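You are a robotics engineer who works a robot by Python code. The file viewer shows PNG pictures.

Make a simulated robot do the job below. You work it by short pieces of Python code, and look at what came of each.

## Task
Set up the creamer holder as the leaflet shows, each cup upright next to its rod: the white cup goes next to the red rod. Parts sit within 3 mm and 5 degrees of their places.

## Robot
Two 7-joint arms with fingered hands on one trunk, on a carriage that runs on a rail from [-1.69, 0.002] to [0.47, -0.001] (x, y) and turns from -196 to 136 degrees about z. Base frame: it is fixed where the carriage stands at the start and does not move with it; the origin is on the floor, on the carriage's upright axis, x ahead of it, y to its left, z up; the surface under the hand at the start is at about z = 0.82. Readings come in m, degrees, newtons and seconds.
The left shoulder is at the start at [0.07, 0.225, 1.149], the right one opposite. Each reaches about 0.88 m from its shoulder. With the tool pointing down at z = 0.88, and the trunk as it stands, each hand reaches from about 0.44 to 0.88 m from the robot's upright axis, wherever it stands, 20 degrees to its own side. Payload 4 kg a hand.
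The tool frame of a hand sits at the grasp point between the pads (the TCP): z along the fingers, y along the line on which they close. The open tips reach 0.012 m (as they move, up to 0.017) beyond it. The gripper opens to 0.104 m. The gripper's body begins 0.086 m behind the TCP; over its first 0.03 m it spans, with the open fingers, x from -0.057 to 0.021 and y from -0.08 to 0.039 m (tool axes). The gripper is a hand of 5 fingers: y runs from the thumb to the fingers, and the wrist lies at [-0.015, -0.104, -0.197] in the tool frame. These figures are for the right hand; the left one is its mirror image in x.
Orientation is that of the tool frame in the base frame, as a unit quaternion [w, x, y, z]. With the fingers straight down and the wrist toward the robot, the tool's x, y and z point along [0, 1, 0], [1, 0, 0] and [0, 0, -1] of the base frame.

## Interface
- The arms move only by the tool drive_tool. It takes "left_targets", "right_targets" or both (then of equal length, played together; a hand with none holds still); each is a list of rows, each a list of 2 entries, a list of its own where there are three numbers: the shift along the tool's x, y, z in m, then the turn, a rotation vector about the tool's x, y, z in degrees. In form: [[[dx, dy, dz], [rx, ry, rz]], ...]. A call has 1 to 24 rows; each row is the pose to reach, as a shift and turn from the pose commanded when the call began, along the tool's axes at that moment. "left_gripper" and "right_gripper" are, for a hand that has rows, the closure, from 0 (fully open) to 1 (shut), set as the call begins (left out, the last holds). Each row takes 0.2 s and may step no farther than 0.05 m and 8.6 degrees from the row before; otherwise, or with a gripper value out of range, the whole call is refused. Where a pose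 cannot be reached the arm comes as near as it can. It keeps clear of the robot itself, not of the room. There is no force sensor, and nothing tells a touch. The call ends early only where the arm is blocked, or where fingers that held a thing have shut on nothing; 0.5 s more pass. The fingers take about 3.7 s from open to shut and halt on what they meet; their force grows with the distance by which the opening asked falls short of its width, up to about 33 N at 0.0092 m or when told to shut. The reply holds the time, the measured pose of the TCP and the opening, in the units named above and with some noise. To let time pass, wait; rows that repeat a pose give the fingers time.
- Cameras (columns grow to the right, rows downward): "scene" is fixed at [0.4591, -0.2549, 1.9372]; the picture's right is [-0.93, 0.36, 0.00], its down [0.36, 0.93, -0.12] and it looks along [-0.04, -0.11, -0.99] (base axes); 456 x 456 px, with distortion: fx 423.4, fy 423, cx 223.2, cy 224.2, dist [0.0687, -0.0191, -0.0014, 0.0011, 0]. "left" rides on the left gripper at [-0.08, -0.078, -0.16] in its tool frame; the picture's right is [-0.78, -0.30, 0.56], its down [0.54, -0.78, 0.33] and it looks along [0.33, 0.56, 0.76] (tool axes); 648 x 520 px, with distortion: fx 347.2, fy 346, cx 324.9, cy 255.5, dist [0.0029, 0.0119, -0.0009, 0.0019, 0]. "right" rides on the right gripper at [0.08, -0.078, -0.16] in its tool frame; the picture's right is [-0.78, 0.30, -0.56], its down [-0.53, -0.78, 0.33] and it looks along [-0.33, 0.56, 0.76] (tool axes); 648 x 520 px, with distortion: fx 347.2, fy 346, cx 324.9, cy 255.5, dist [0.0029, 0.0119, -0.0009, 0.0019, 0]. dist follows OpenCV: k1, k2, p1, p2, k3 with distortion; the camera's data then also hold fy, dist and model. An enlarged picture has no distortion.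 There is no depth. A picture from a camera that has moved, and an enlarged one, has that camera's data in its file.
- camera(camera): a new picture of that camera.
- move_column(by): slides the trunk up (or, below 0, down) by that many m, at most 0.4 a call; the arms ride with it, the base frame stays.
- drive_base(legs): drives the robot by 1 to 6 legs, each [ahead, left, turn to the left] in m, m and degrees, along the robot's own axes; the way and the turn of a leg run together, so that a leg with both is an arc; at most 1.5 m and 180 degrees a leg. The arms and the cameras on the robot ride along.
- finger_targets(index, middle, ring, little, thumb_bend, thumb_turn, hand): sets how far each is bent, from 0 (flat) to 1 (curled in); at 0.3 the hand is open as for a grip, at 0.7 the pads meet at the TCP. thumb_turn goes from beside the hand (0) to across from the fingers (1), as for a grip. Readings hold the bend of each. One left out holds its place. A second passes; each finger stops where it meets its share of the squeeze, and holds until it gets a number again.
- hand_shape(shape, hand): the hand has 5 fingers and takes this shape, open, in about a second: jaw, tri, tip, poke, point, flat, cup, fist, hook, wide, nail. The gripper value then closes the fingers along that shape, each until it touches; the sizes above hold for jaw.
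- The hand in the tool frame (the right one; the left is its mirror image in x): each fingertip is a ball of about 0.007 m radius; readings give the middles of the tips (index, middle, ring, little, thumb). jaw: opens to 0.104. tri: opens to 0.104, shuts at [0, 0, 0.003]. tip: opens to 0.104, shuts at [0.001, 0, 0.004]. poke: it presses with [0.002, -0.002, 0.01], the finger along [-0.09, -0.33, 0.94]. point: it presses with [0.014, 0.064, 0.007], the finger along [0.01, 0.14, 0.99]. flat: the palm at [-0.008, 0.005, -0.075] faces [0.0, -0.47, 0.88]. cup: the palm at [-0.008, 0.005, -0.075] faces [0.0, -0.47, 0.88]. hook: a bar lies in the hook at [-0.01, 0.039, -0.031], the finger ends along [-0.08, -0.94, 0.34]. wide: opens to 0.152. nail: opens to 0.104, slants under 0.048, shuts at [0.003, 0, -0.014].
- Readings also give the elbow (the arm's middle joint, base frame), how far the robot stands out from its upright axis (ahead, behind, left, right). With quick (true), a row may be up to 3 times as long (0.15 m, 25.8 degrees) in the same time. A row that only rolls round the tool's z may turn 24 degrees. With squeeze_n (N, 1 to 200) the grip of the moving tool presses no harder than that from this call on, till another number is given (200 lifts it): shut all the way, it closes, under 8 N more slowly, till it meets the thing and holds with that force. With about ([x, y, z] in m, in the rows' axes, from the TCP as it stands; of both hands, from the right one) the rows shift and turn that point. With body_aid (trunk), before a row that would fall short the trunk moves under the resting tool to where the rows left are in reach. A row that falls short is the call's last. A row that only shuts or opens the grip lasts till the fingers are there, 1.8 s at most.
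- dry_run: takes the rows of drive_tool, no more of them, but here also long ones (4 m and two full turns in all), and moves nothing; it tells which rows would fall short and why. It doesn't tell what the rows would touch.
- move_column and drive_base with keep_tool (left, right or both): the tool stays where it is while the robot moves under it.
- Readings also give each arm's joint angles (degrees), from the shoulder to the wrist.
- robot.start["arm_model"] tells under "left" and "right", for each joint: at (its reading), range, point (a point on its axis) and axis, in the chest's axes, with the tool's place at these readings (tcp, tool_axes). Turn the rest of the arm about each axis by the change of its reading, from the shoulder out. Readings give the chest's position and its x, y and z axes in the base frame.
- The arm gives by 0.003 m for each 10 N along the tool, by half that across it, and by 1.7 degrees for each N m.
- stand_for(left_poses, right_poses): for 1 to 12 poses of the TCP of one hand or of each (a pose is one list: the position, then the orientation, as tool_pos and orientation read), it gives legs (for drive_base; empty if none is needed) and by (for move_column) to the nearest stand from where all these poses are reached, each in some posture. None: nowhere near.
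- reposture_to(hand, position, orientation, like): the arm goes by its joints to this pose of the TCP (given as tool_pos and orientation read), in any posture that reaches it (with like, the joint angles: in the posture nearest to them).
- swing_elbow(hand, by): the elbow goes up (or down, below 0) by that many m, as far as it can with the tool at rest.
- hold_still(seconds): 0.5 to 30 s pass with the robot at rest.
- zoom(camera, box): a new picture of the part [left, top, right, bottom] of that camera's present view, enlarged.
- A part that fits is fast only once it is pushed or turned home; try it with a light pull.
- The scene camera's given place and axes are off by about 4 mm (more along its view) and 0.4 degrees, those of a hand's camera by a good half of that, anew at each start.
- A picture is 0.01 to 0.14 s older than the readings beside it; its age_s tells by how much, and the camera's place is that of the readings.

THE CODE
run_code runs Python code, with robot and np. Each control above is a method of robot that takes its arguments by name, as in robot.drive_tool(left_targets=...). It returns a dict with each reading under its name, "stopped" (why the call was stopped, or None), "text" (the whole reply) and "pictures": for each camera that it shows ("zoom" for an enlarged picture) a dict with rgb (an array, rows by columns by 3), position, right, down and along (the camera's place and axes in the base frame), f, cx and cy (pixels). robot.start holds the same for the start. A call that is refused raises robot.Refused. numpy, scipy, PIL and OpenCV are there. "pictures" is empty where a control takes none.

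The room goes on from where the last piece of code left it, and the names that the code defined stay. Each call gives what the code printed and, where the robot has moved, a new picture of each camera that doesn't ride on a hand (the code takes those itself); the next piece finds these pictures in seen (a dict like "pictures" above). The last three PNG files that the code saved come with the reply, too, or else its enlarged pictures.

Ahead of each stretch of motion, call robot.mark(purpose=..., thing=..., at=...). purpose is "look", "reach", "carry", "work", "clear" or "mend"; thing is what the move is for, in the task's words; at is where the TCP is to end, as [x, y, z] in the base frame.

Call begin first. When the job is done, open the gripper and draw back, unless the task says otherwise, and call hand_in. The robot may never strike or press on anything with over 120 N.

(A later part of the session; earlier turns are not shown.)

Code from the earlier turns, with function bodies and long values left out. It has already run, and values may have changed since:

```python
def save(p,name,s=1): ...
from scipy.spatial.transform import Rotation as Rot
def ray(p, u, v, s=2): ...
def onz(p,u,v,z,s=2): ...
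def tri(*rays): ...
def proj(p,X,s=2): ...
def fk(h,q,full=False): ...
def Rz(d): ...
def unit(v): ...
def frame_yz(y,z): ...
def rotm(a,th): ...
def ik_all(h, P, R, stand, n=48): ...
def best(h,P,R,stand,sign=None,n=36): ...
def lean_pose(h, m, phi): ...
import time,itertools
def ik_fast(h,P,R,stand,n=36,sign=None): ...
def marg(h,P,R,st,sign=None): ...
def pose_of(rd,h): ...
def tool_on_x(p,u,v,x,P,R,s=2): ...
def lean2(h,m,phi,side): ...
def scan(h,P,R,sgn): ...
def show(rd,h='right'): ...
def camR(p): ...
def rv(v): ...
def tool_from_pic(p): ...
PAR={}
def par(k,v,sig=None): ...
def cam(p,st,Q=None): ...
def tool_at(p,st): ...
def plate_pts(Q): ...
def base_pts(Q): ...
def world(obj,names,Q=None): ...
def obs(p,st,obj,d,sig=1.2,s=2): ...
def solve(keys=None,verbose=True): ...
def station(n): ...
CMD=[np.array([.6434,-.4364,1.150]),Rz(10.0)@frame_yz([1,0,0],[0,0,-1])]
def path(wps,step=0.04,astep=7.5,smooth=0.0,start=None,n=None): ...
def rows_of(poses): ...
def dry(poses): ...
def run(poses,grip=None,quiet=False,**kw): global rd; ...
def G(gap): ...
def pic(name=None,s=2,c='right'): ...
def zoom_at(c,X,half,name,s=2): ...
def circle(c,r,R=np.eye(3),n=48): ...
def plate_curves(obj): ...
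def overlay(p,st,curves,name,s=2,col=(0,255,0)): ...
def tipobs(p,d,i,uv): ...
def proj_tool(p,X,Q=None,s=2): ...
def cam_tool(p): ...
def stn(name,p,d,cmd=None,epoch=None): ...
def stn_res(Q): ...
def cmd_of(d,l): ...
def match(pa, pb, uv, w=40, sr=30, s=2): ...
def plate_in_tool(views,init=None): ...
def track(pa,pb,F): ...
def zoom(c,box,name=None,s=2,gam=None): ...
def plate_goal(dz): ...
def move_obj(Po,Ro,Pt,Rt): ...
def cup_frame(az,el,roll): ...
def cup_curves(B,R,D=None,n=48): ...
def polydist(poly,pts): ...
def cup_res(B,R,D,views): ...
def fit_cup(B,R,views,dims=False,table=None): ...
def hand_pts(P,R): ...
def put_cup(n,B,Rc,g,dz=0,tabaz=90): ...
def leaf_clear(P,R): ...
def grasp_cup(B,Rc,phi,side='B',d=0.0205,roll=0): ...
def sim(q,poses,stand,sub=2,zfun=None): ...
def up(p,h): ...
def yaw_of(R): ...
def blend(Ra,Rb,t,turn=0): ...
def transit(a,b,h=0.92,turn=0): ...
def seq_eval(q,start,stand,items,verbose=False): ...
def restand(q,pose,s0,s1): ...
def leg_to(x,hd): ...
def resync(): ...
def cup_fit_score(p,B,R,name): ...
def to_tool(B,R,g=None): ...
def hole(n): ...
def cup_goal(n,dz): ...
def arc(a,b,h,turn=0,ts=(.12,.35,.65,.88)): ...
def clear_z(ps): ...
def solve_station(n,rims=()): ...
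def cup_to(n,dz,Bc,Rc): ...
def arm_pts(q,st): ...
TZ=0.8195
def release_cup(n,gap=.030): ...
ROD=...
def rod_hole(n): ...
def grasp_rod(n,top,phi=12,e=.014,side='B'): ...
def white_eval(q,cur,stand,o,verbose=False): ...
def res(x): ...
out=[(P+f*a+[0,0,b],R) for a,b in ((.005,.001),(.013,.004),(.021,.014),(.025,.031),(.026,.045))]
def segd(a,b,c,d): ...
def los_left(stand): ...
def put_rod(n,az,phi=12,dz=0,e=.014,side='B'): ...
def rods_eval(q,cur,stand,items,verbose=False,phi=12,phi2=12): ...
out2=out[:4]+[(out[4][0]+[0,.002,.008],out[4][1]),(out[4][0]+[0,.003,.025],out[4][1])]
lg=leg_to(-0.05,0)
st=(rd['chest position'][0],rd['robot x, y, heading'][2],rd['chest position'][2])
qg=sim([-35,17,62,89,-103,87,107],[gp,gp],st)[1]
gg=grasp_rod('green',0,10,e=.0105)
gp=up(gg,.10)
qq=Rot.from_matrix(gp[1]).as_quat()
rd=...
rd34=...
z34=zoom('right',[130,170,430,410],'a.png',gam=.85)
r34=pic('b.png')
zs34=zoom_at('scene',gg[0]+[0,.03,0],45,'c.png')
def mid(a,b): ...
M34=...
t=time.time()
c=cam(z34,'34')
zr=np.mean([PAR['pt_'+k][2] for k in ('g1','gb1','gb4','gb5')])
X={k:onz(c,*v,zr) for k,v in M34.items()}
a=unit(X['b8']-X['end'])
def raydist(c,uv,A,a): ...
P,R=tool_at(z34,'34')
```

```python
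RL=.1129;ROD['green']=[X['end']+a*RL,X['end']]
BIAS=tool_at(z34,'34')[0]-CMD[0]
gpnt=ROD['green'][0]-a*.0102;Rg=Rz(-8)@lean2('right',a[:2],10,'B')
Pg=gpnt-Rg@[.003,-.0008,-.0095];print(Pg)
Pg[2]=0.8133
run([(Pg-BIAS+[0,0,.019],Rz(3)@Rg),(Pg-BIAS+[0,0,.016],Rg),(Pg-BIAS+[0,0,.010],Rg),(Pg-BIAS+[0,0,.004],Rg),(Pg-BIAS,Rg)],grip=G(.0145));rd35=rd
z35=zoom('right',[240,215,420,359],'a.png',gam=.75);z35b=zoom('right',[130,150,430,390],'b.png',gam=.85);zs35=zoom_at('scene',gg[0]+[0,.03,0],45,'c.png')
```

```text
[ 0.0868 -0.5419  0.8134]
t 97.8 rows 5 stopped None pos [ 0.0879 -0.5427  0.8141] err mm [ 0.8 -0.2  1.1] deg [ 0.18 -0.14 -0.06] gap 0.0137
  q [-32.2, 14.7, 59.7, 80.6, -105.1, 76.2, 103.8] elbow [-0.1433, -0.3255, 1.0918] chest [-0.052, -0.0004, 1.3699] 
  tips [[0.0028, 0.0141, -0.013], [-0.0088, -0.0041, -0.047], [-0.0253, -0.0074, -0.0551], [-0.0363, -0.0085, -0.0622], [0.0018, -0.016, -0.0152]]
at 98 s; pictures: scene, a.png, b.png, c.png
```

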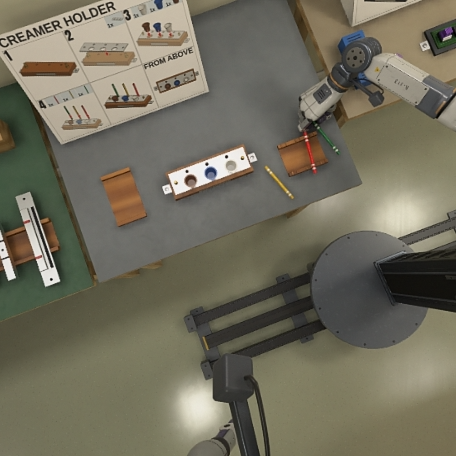

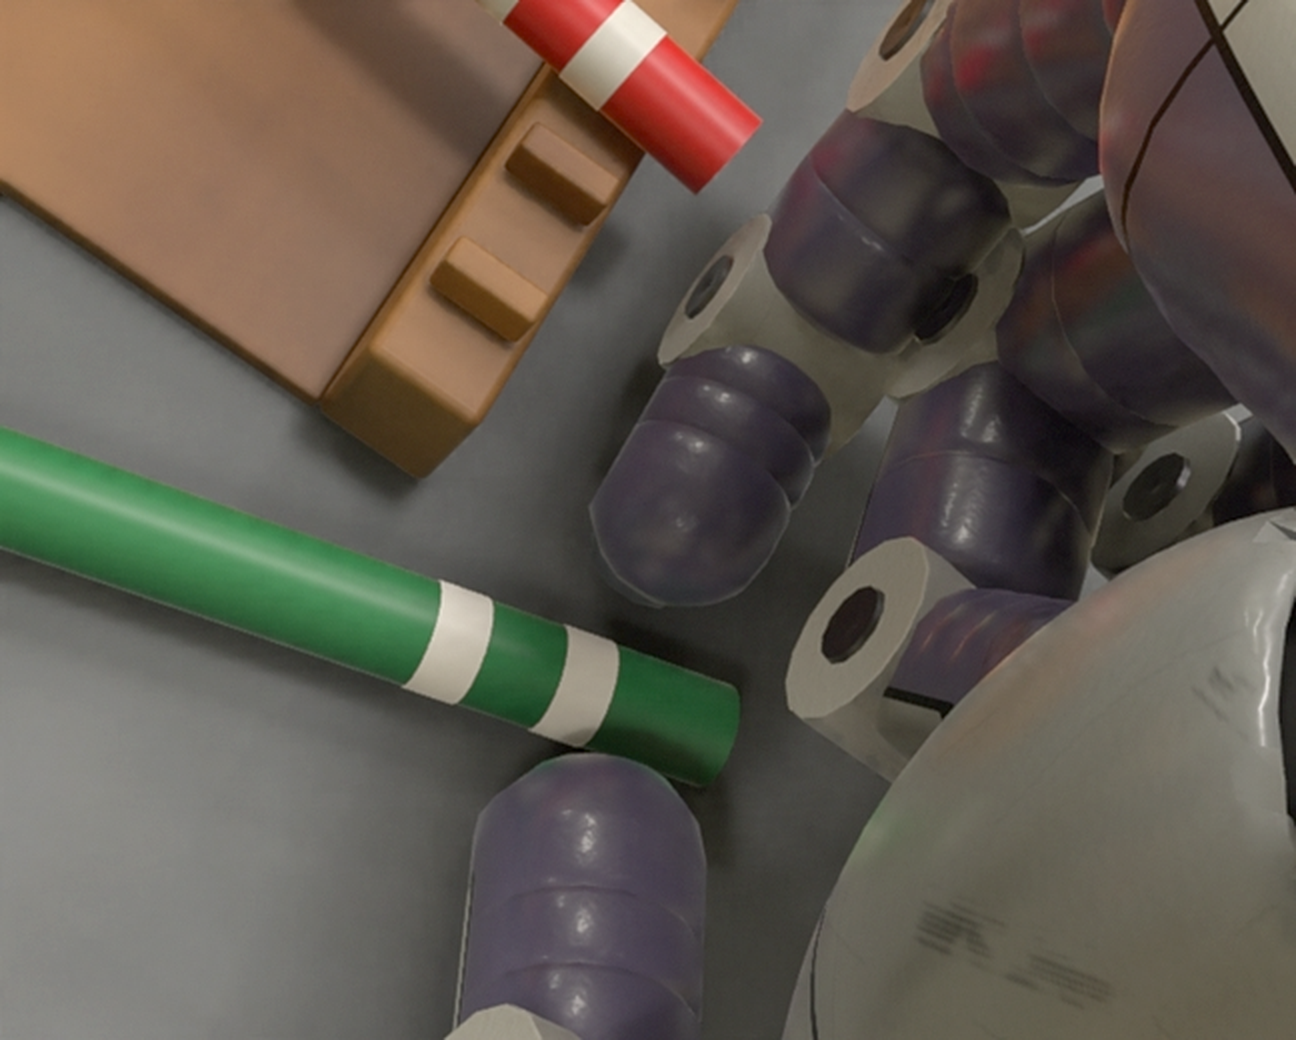

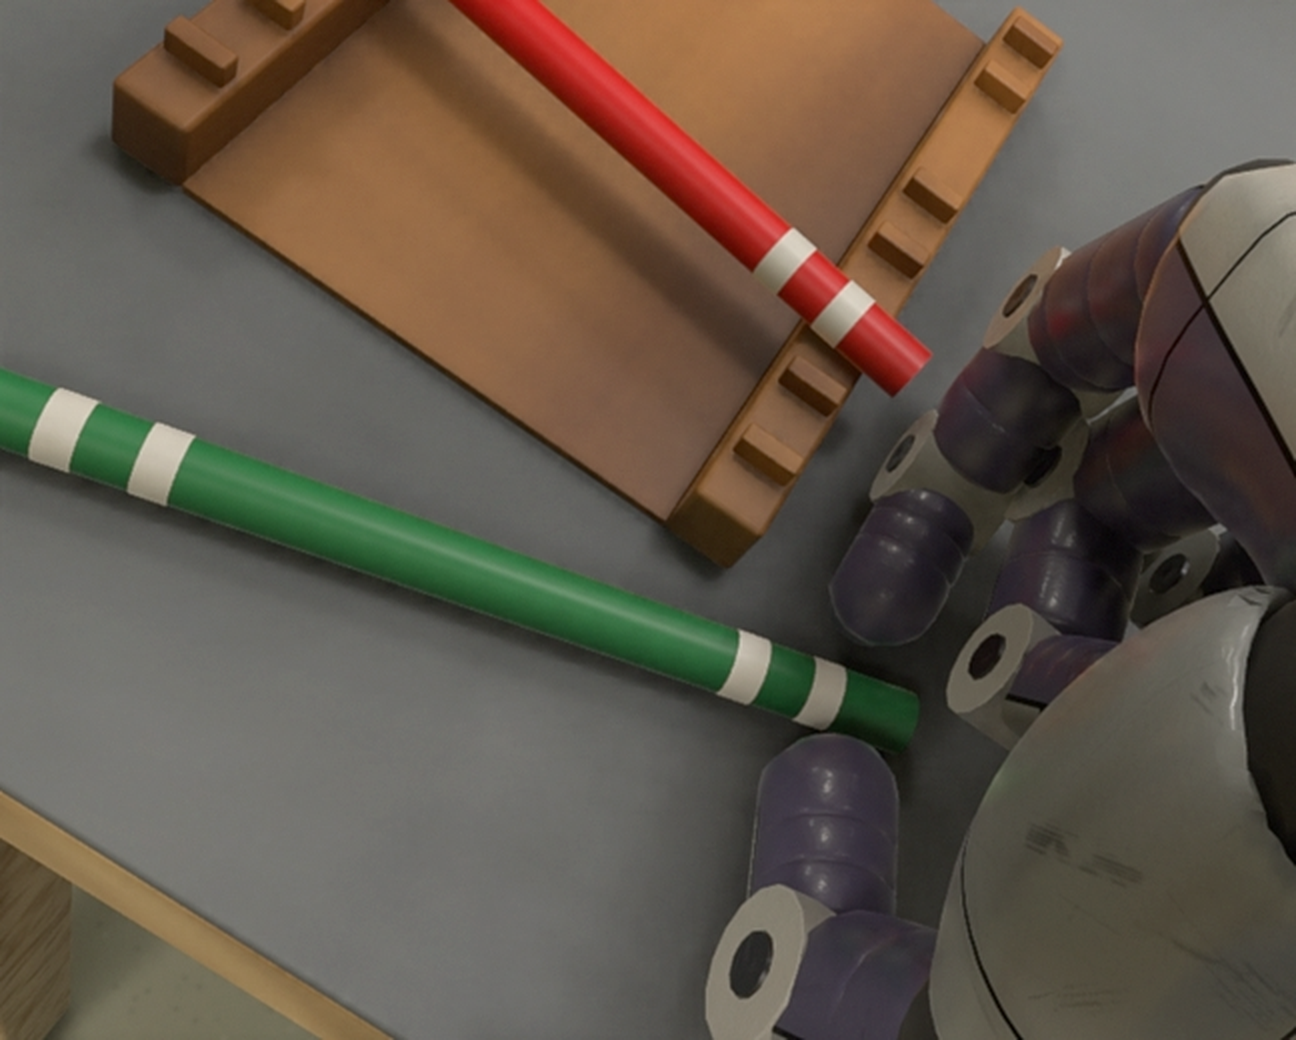

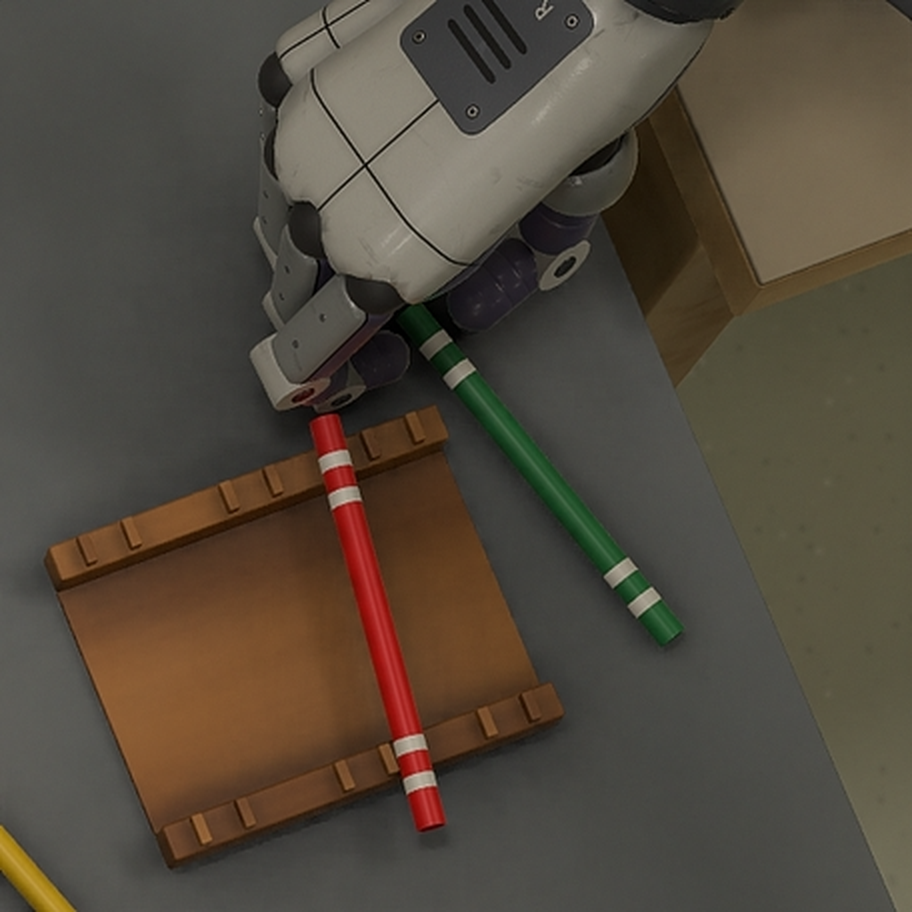

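```python
import inspect
p0=pic('a.png'); z0=zoom('scene',[250,105,350,205],'b.png'); s0=pic('c.png',c='scene'); show(rd); print(ROD)
```

```text
t 97.8 stopped None
  tool_pos [0.0879, -0.5427, 0.8141]
  orientation [-0.066, 0.652, 0.753, 0.059]
  finger_gap 0.0137
  bend [0.73, 0.93, 0.95, 0.96, 0.5, 1.0]
  fingertips [[0.0028, 0.0141, -0.013], [-0.0088, -0.0041, -0.047], [-0.0253, -0.0074, -0.0551], [-0.0363, -0.0085, -0.0622], [0.0018, -0.016, -0.0152]]
  joint angles [-32.2, 14.7, 59.7, 80.6, -105.1, 76.2, 103.8]
  elbow [-0.1433, -0.3255, 1.0918]
  base [-0.0557, 0.0006, 0.3] chest [-0.052, -0.0004, 1.3699]
{'yellow': [array([ 0.2527, -0.4806,  0.8235]), array([ 0.2173, -0.3756,  0.8235])], 'green': [array([ 0.0886, -0.5506,  0.8233]), array([ 0.057 , -0.4422,  0.8233])], 'red': [array([ 0.1243, -0.5268,  0.837 ]), array([ 0.1403, -0.4159,  0.837 ])]}
at 98 s; pictures: a.png, b.png, c.png
```

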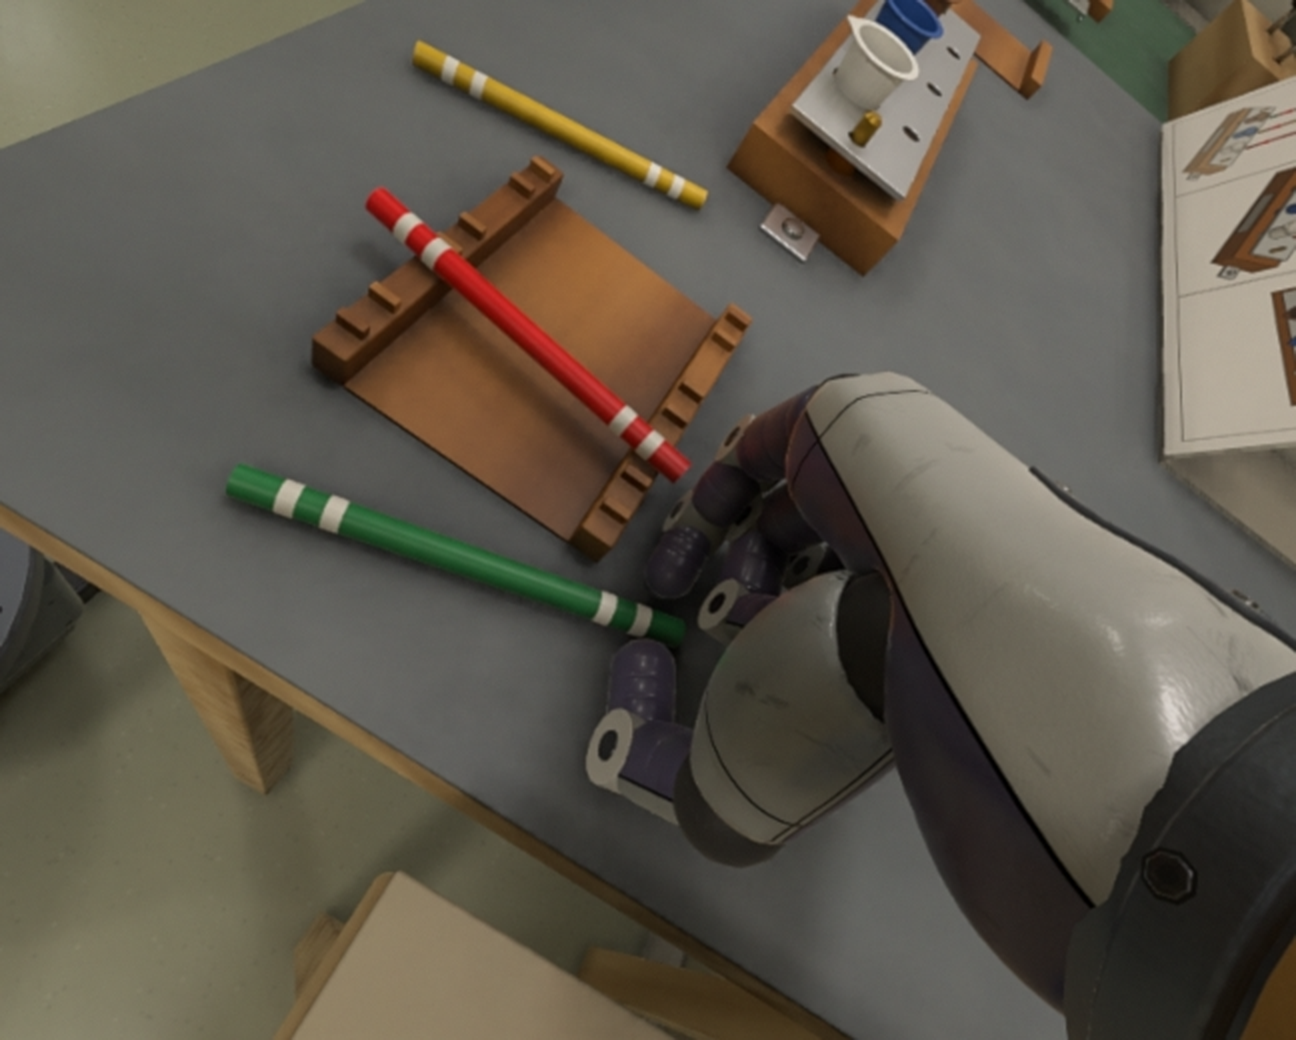

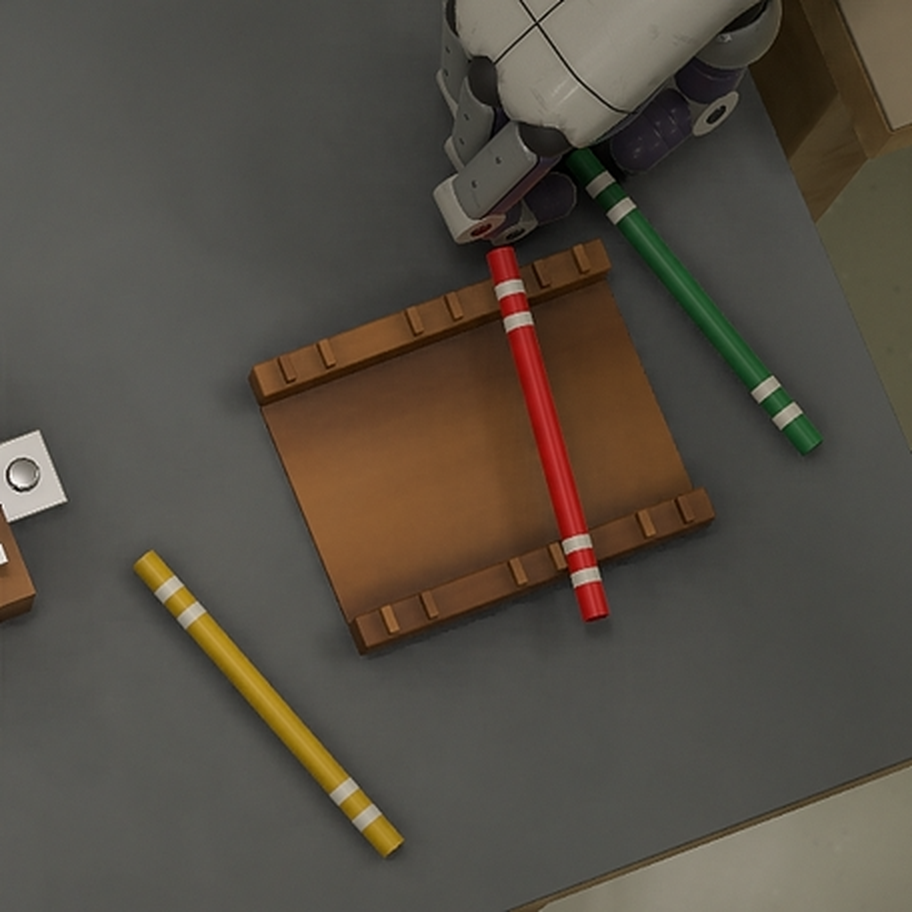

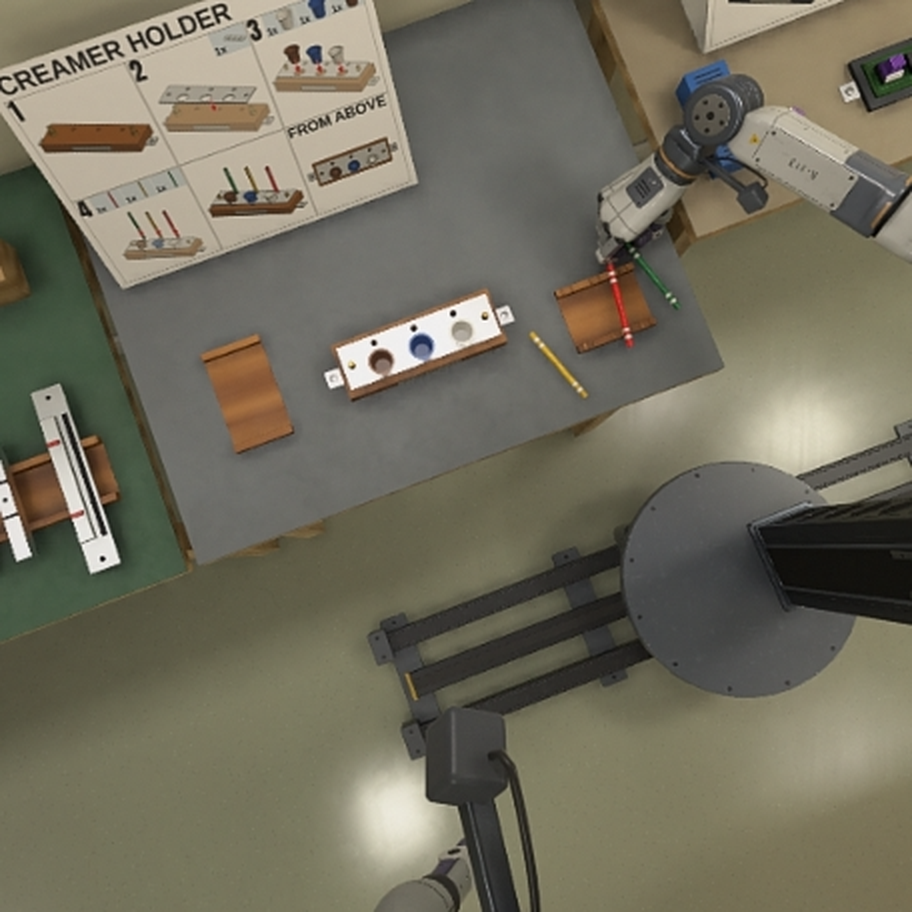

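```python
run([tuple(CMD)],grip=1.0,squeeze_n=5); show(rd)
p1=pic('a.png'); z1=zoom('right',[240,240,400,368],'b.png'); z2=zoom('scene',[290,105,345,160],'c.png')
```

```text
t 99.2 rows 1 stopped None pos [ 0.088  -0.5428  0.8136] err mm [ 0.9 -0.3  0.6] deg [ 0.18 -0.14 -0.06] gap 0.0037
  q [-32.1, 14.7, 59.6, 80.5, -105.1, 76.1, 103.8] elbow [-0.1445, -0.3239, 1.0915] chest [-0.0519, -0.0004, 1.3699] 
  tips [[0.0038, 0.0069, -0.0136], [-0.0086, -0.0043, -0.0512], [-0.0253, -0.0074, -0.0596], [-0.0364, -0.0082, -0.0665], [0.0034, -0.0116, -0.016]]
t 99.2 stopped None
  tool_pos [0.088, -0.5428, 0.8136]
  orientation [-0.066, 0.652, 0.753, 0.059]
  finger_gap 0.0037
  bend [0.76, 0.96, 0.98, 0.99, 0.5, 1.0]
  fingertips [[0.0038, 0.0069, -0.0136], [-0.0086, -0.0043, -0.0512], [-0.0253, -0.0074, -0.0596], [-0.0364, -0.0082, -0.0665], [0.0034, -0.0116, -0.016]]
  joint angles [-32.1, 14.7, 59.6, 80.5, -105.1, 76.1, 103.8]
  elbow [-0.1445, -0.3239, 1.0915]
  base [-0.0557, 0.0006, 0.3] chest [-0.0519, -0.0004, 1.3699]
at 99 s; pictures: scene, a.png, b.png, c.png
```

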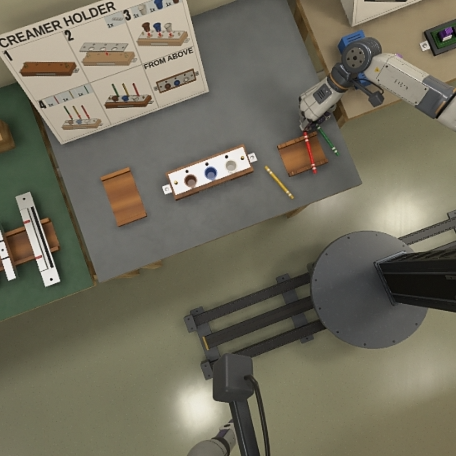

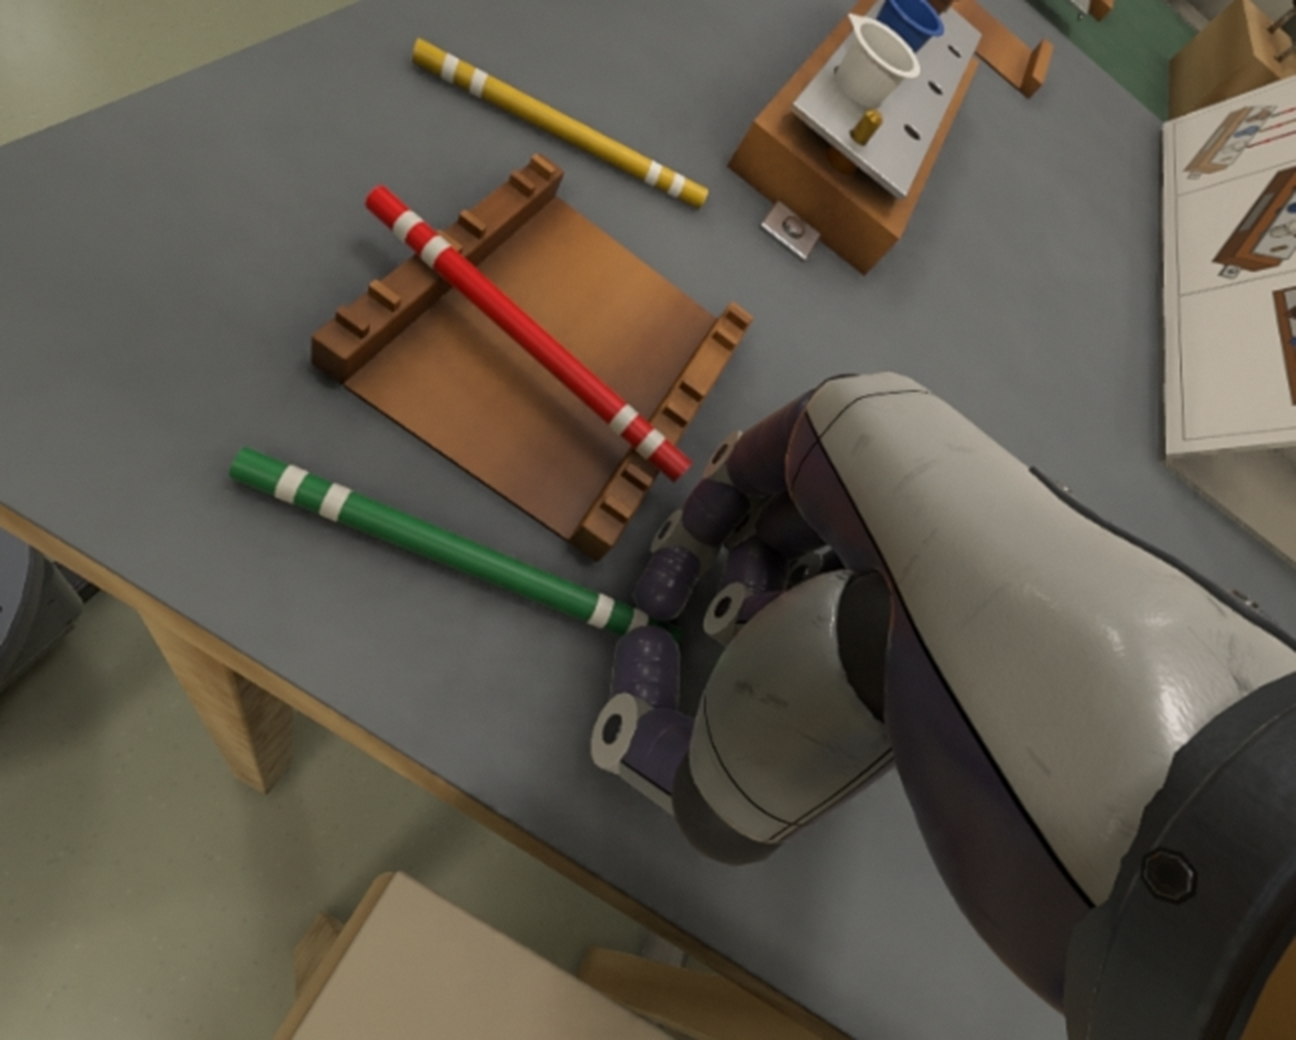

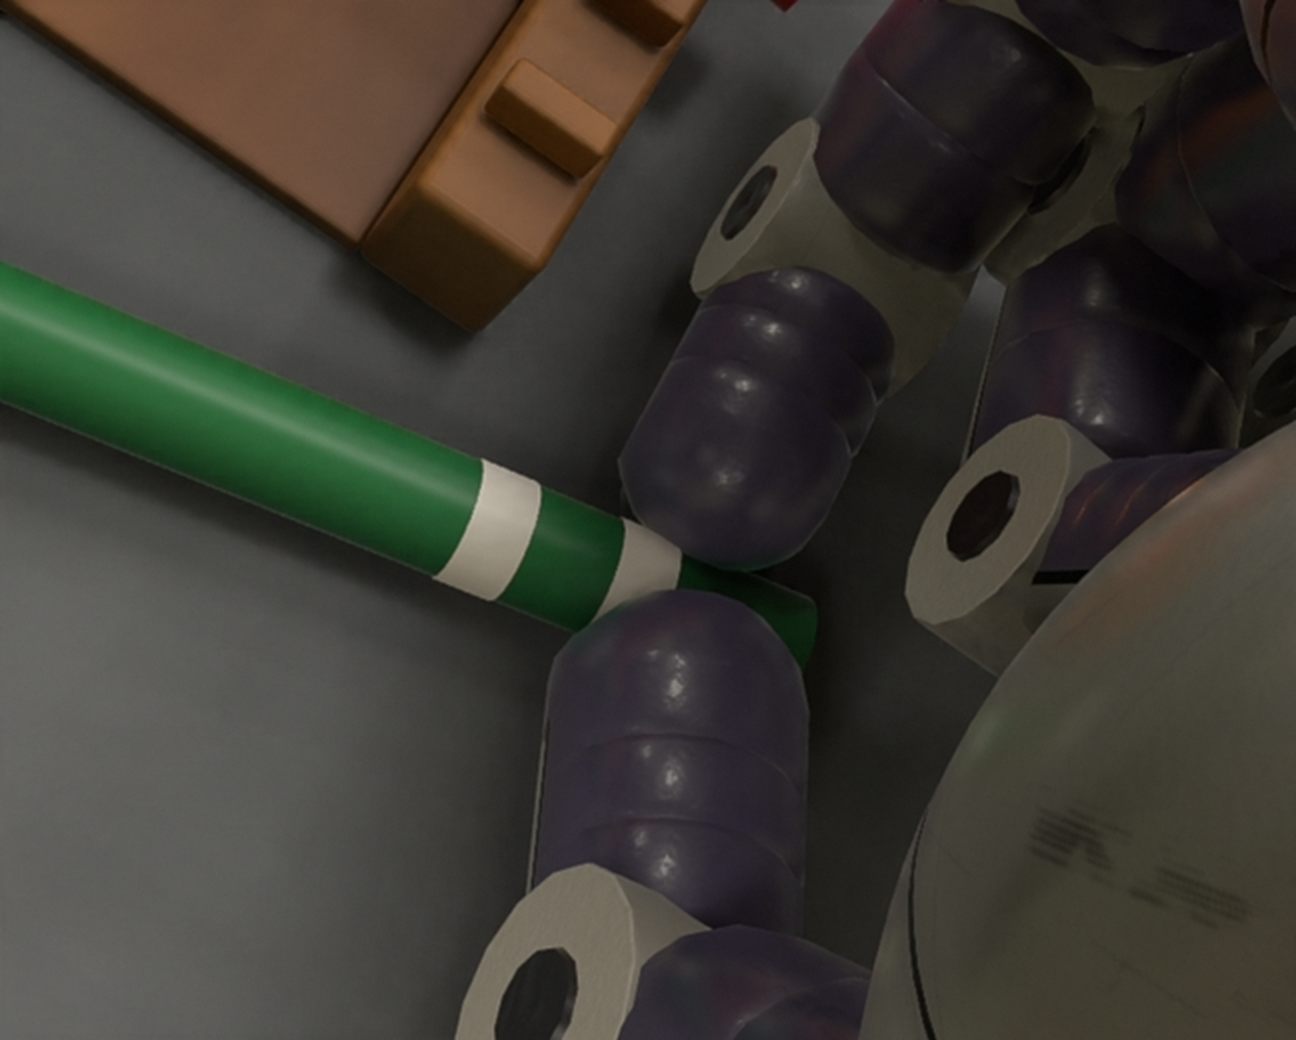

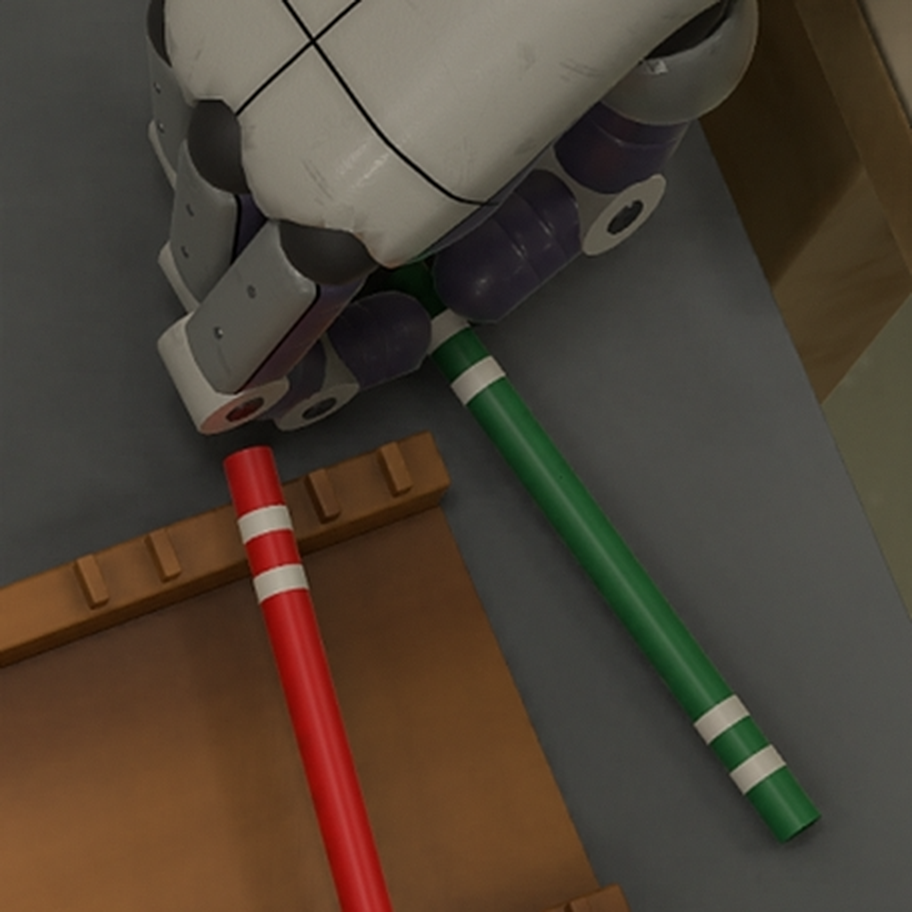

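```python
tgt=put_rod('green',175,10,0,.010)
robot.mark(purpose='carry',thing='green rod',at=[float(v) for v in tgt[0]])
g0=tuple(CMD)
run([up(g0,h) for h in (.006,.014,.022,.030,.038)]); 
p2=pic('a.png'); z1=zoom('right',[240,240,400,368],'b.png'); z2=zoom('scene',[290,100,355,165],'c.png')
```

```text
t 100.6 rows 5 stopped None pos [ 0.0884 -0.5427  0.8514] err mm [ 1.3 -0.2  0.4] deg [ 0.02 -0.15 -0.06] gap 0.0039
  q [-35.2, 14.7, 61.2, 87.7, -103.9, 78.5, 109.1] elbow [-0.1597, -0.3263, 1.0989] chest [-0.0521, -0.0004, 1.3699] 
  tips [[0.0038, 0.0069, -0.0136], [-0.0089, -0.003, -0.0565], [-0.025, -0.0063, -0.0641], [-0.0379, -0.0059, -0.0702], [0.0033, -0.012, -0.0162]]
at 101 s; pictures: scene, a.png, b.png, c.png
```

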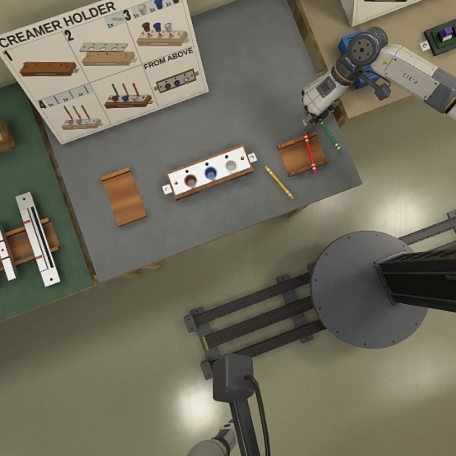

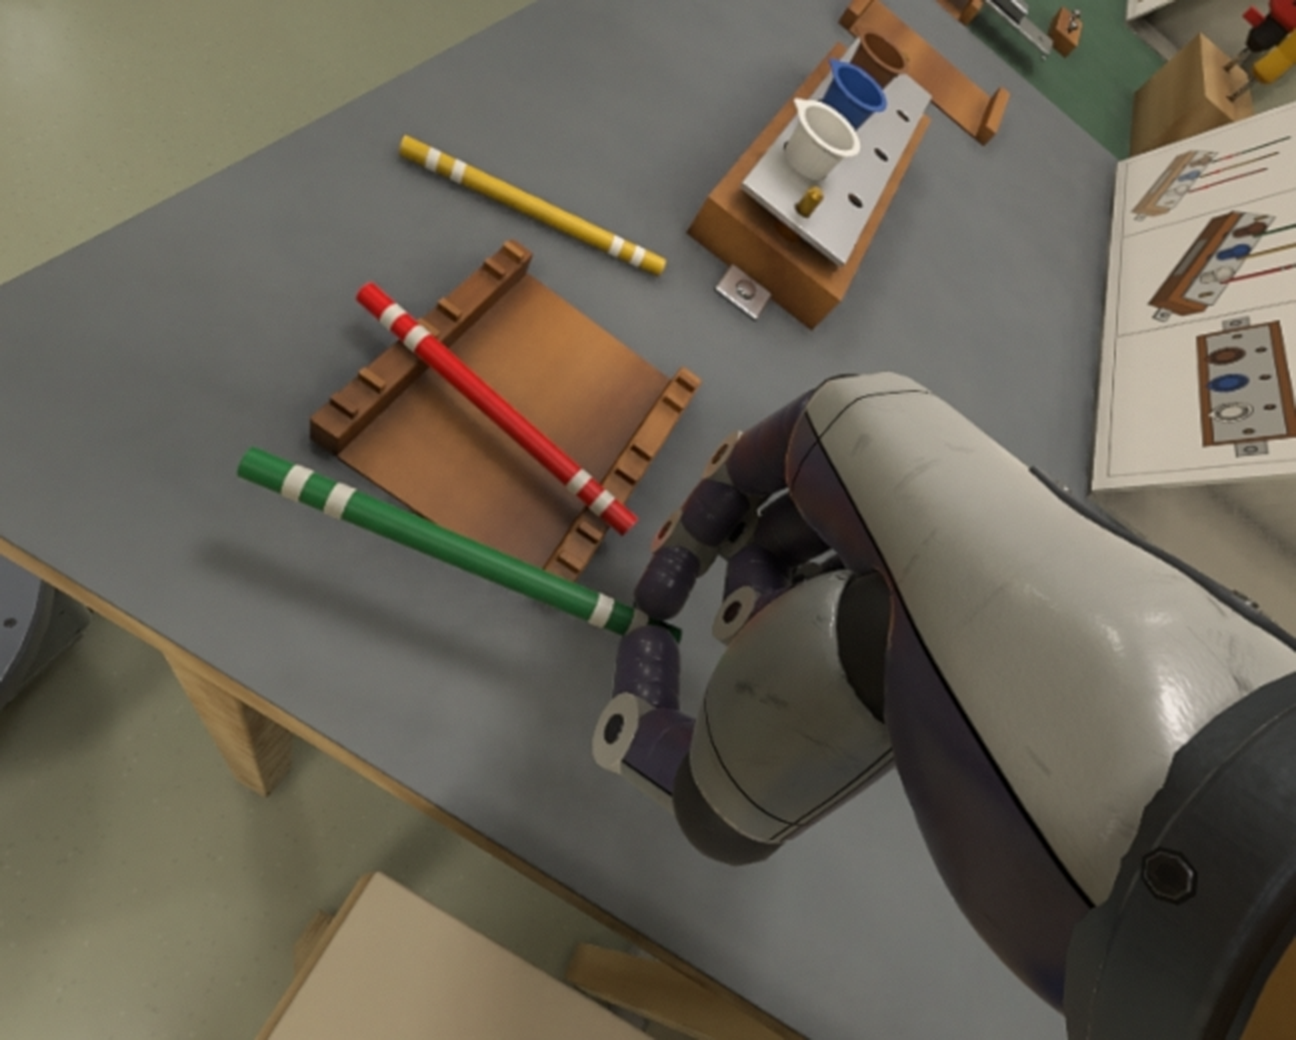

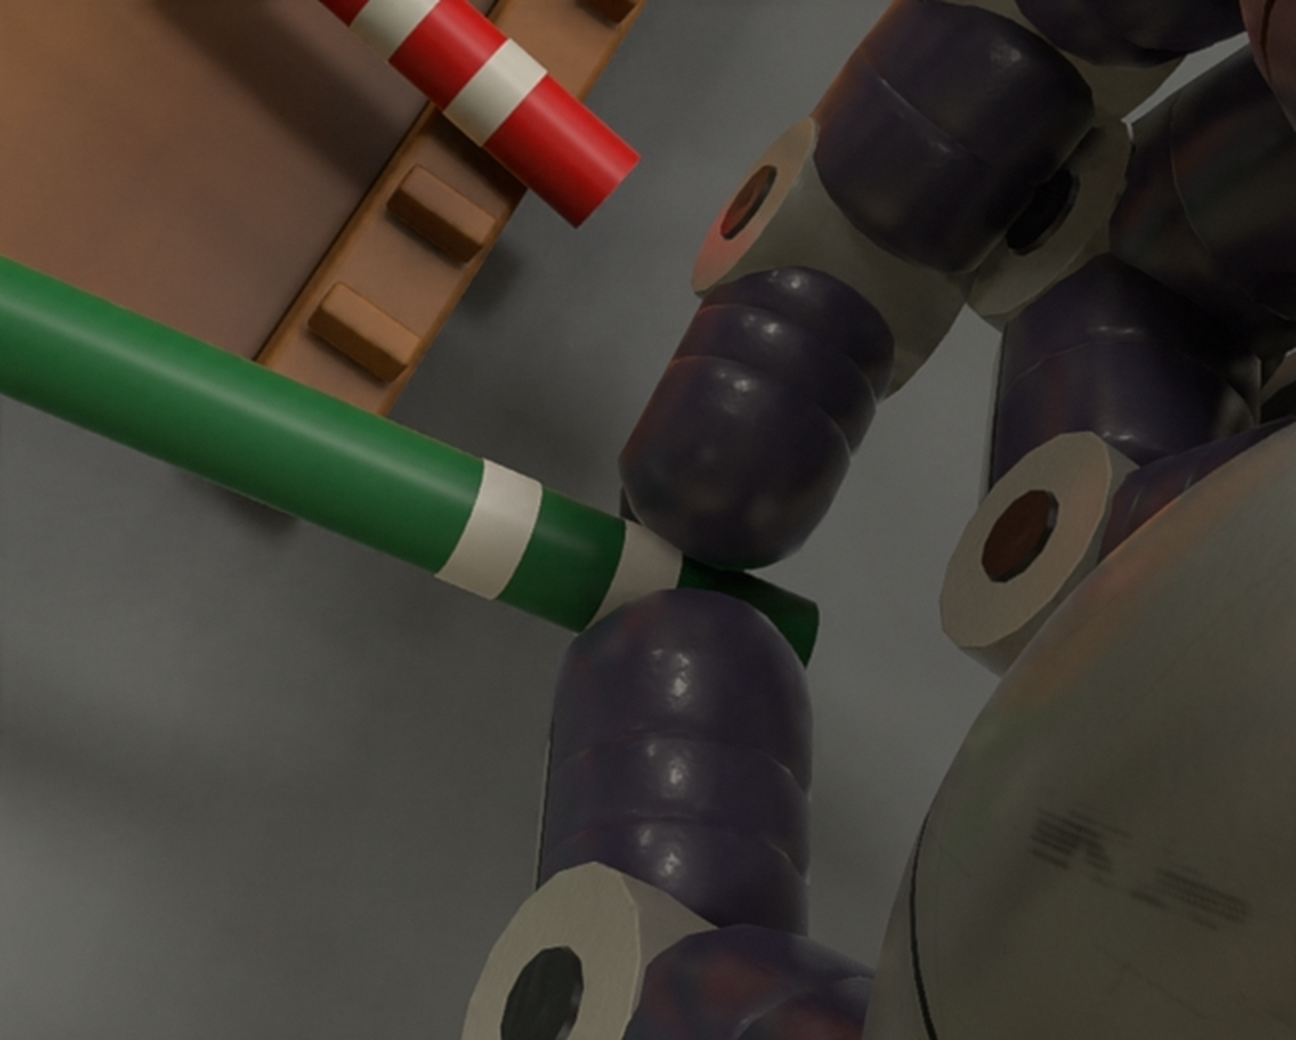

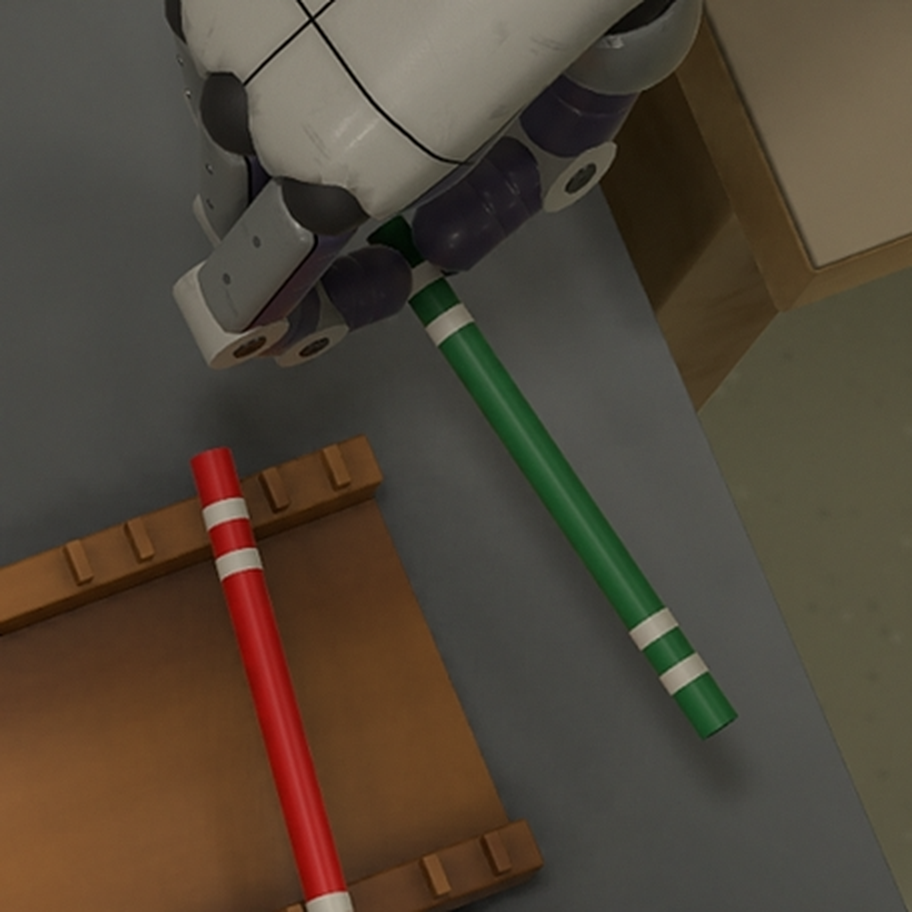

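```python
zg1=zoom('right',[105,195,235,299],'a.png'); zg2=z1; zgs=z2
```

```text
at 101 s; pictures: a.png
```

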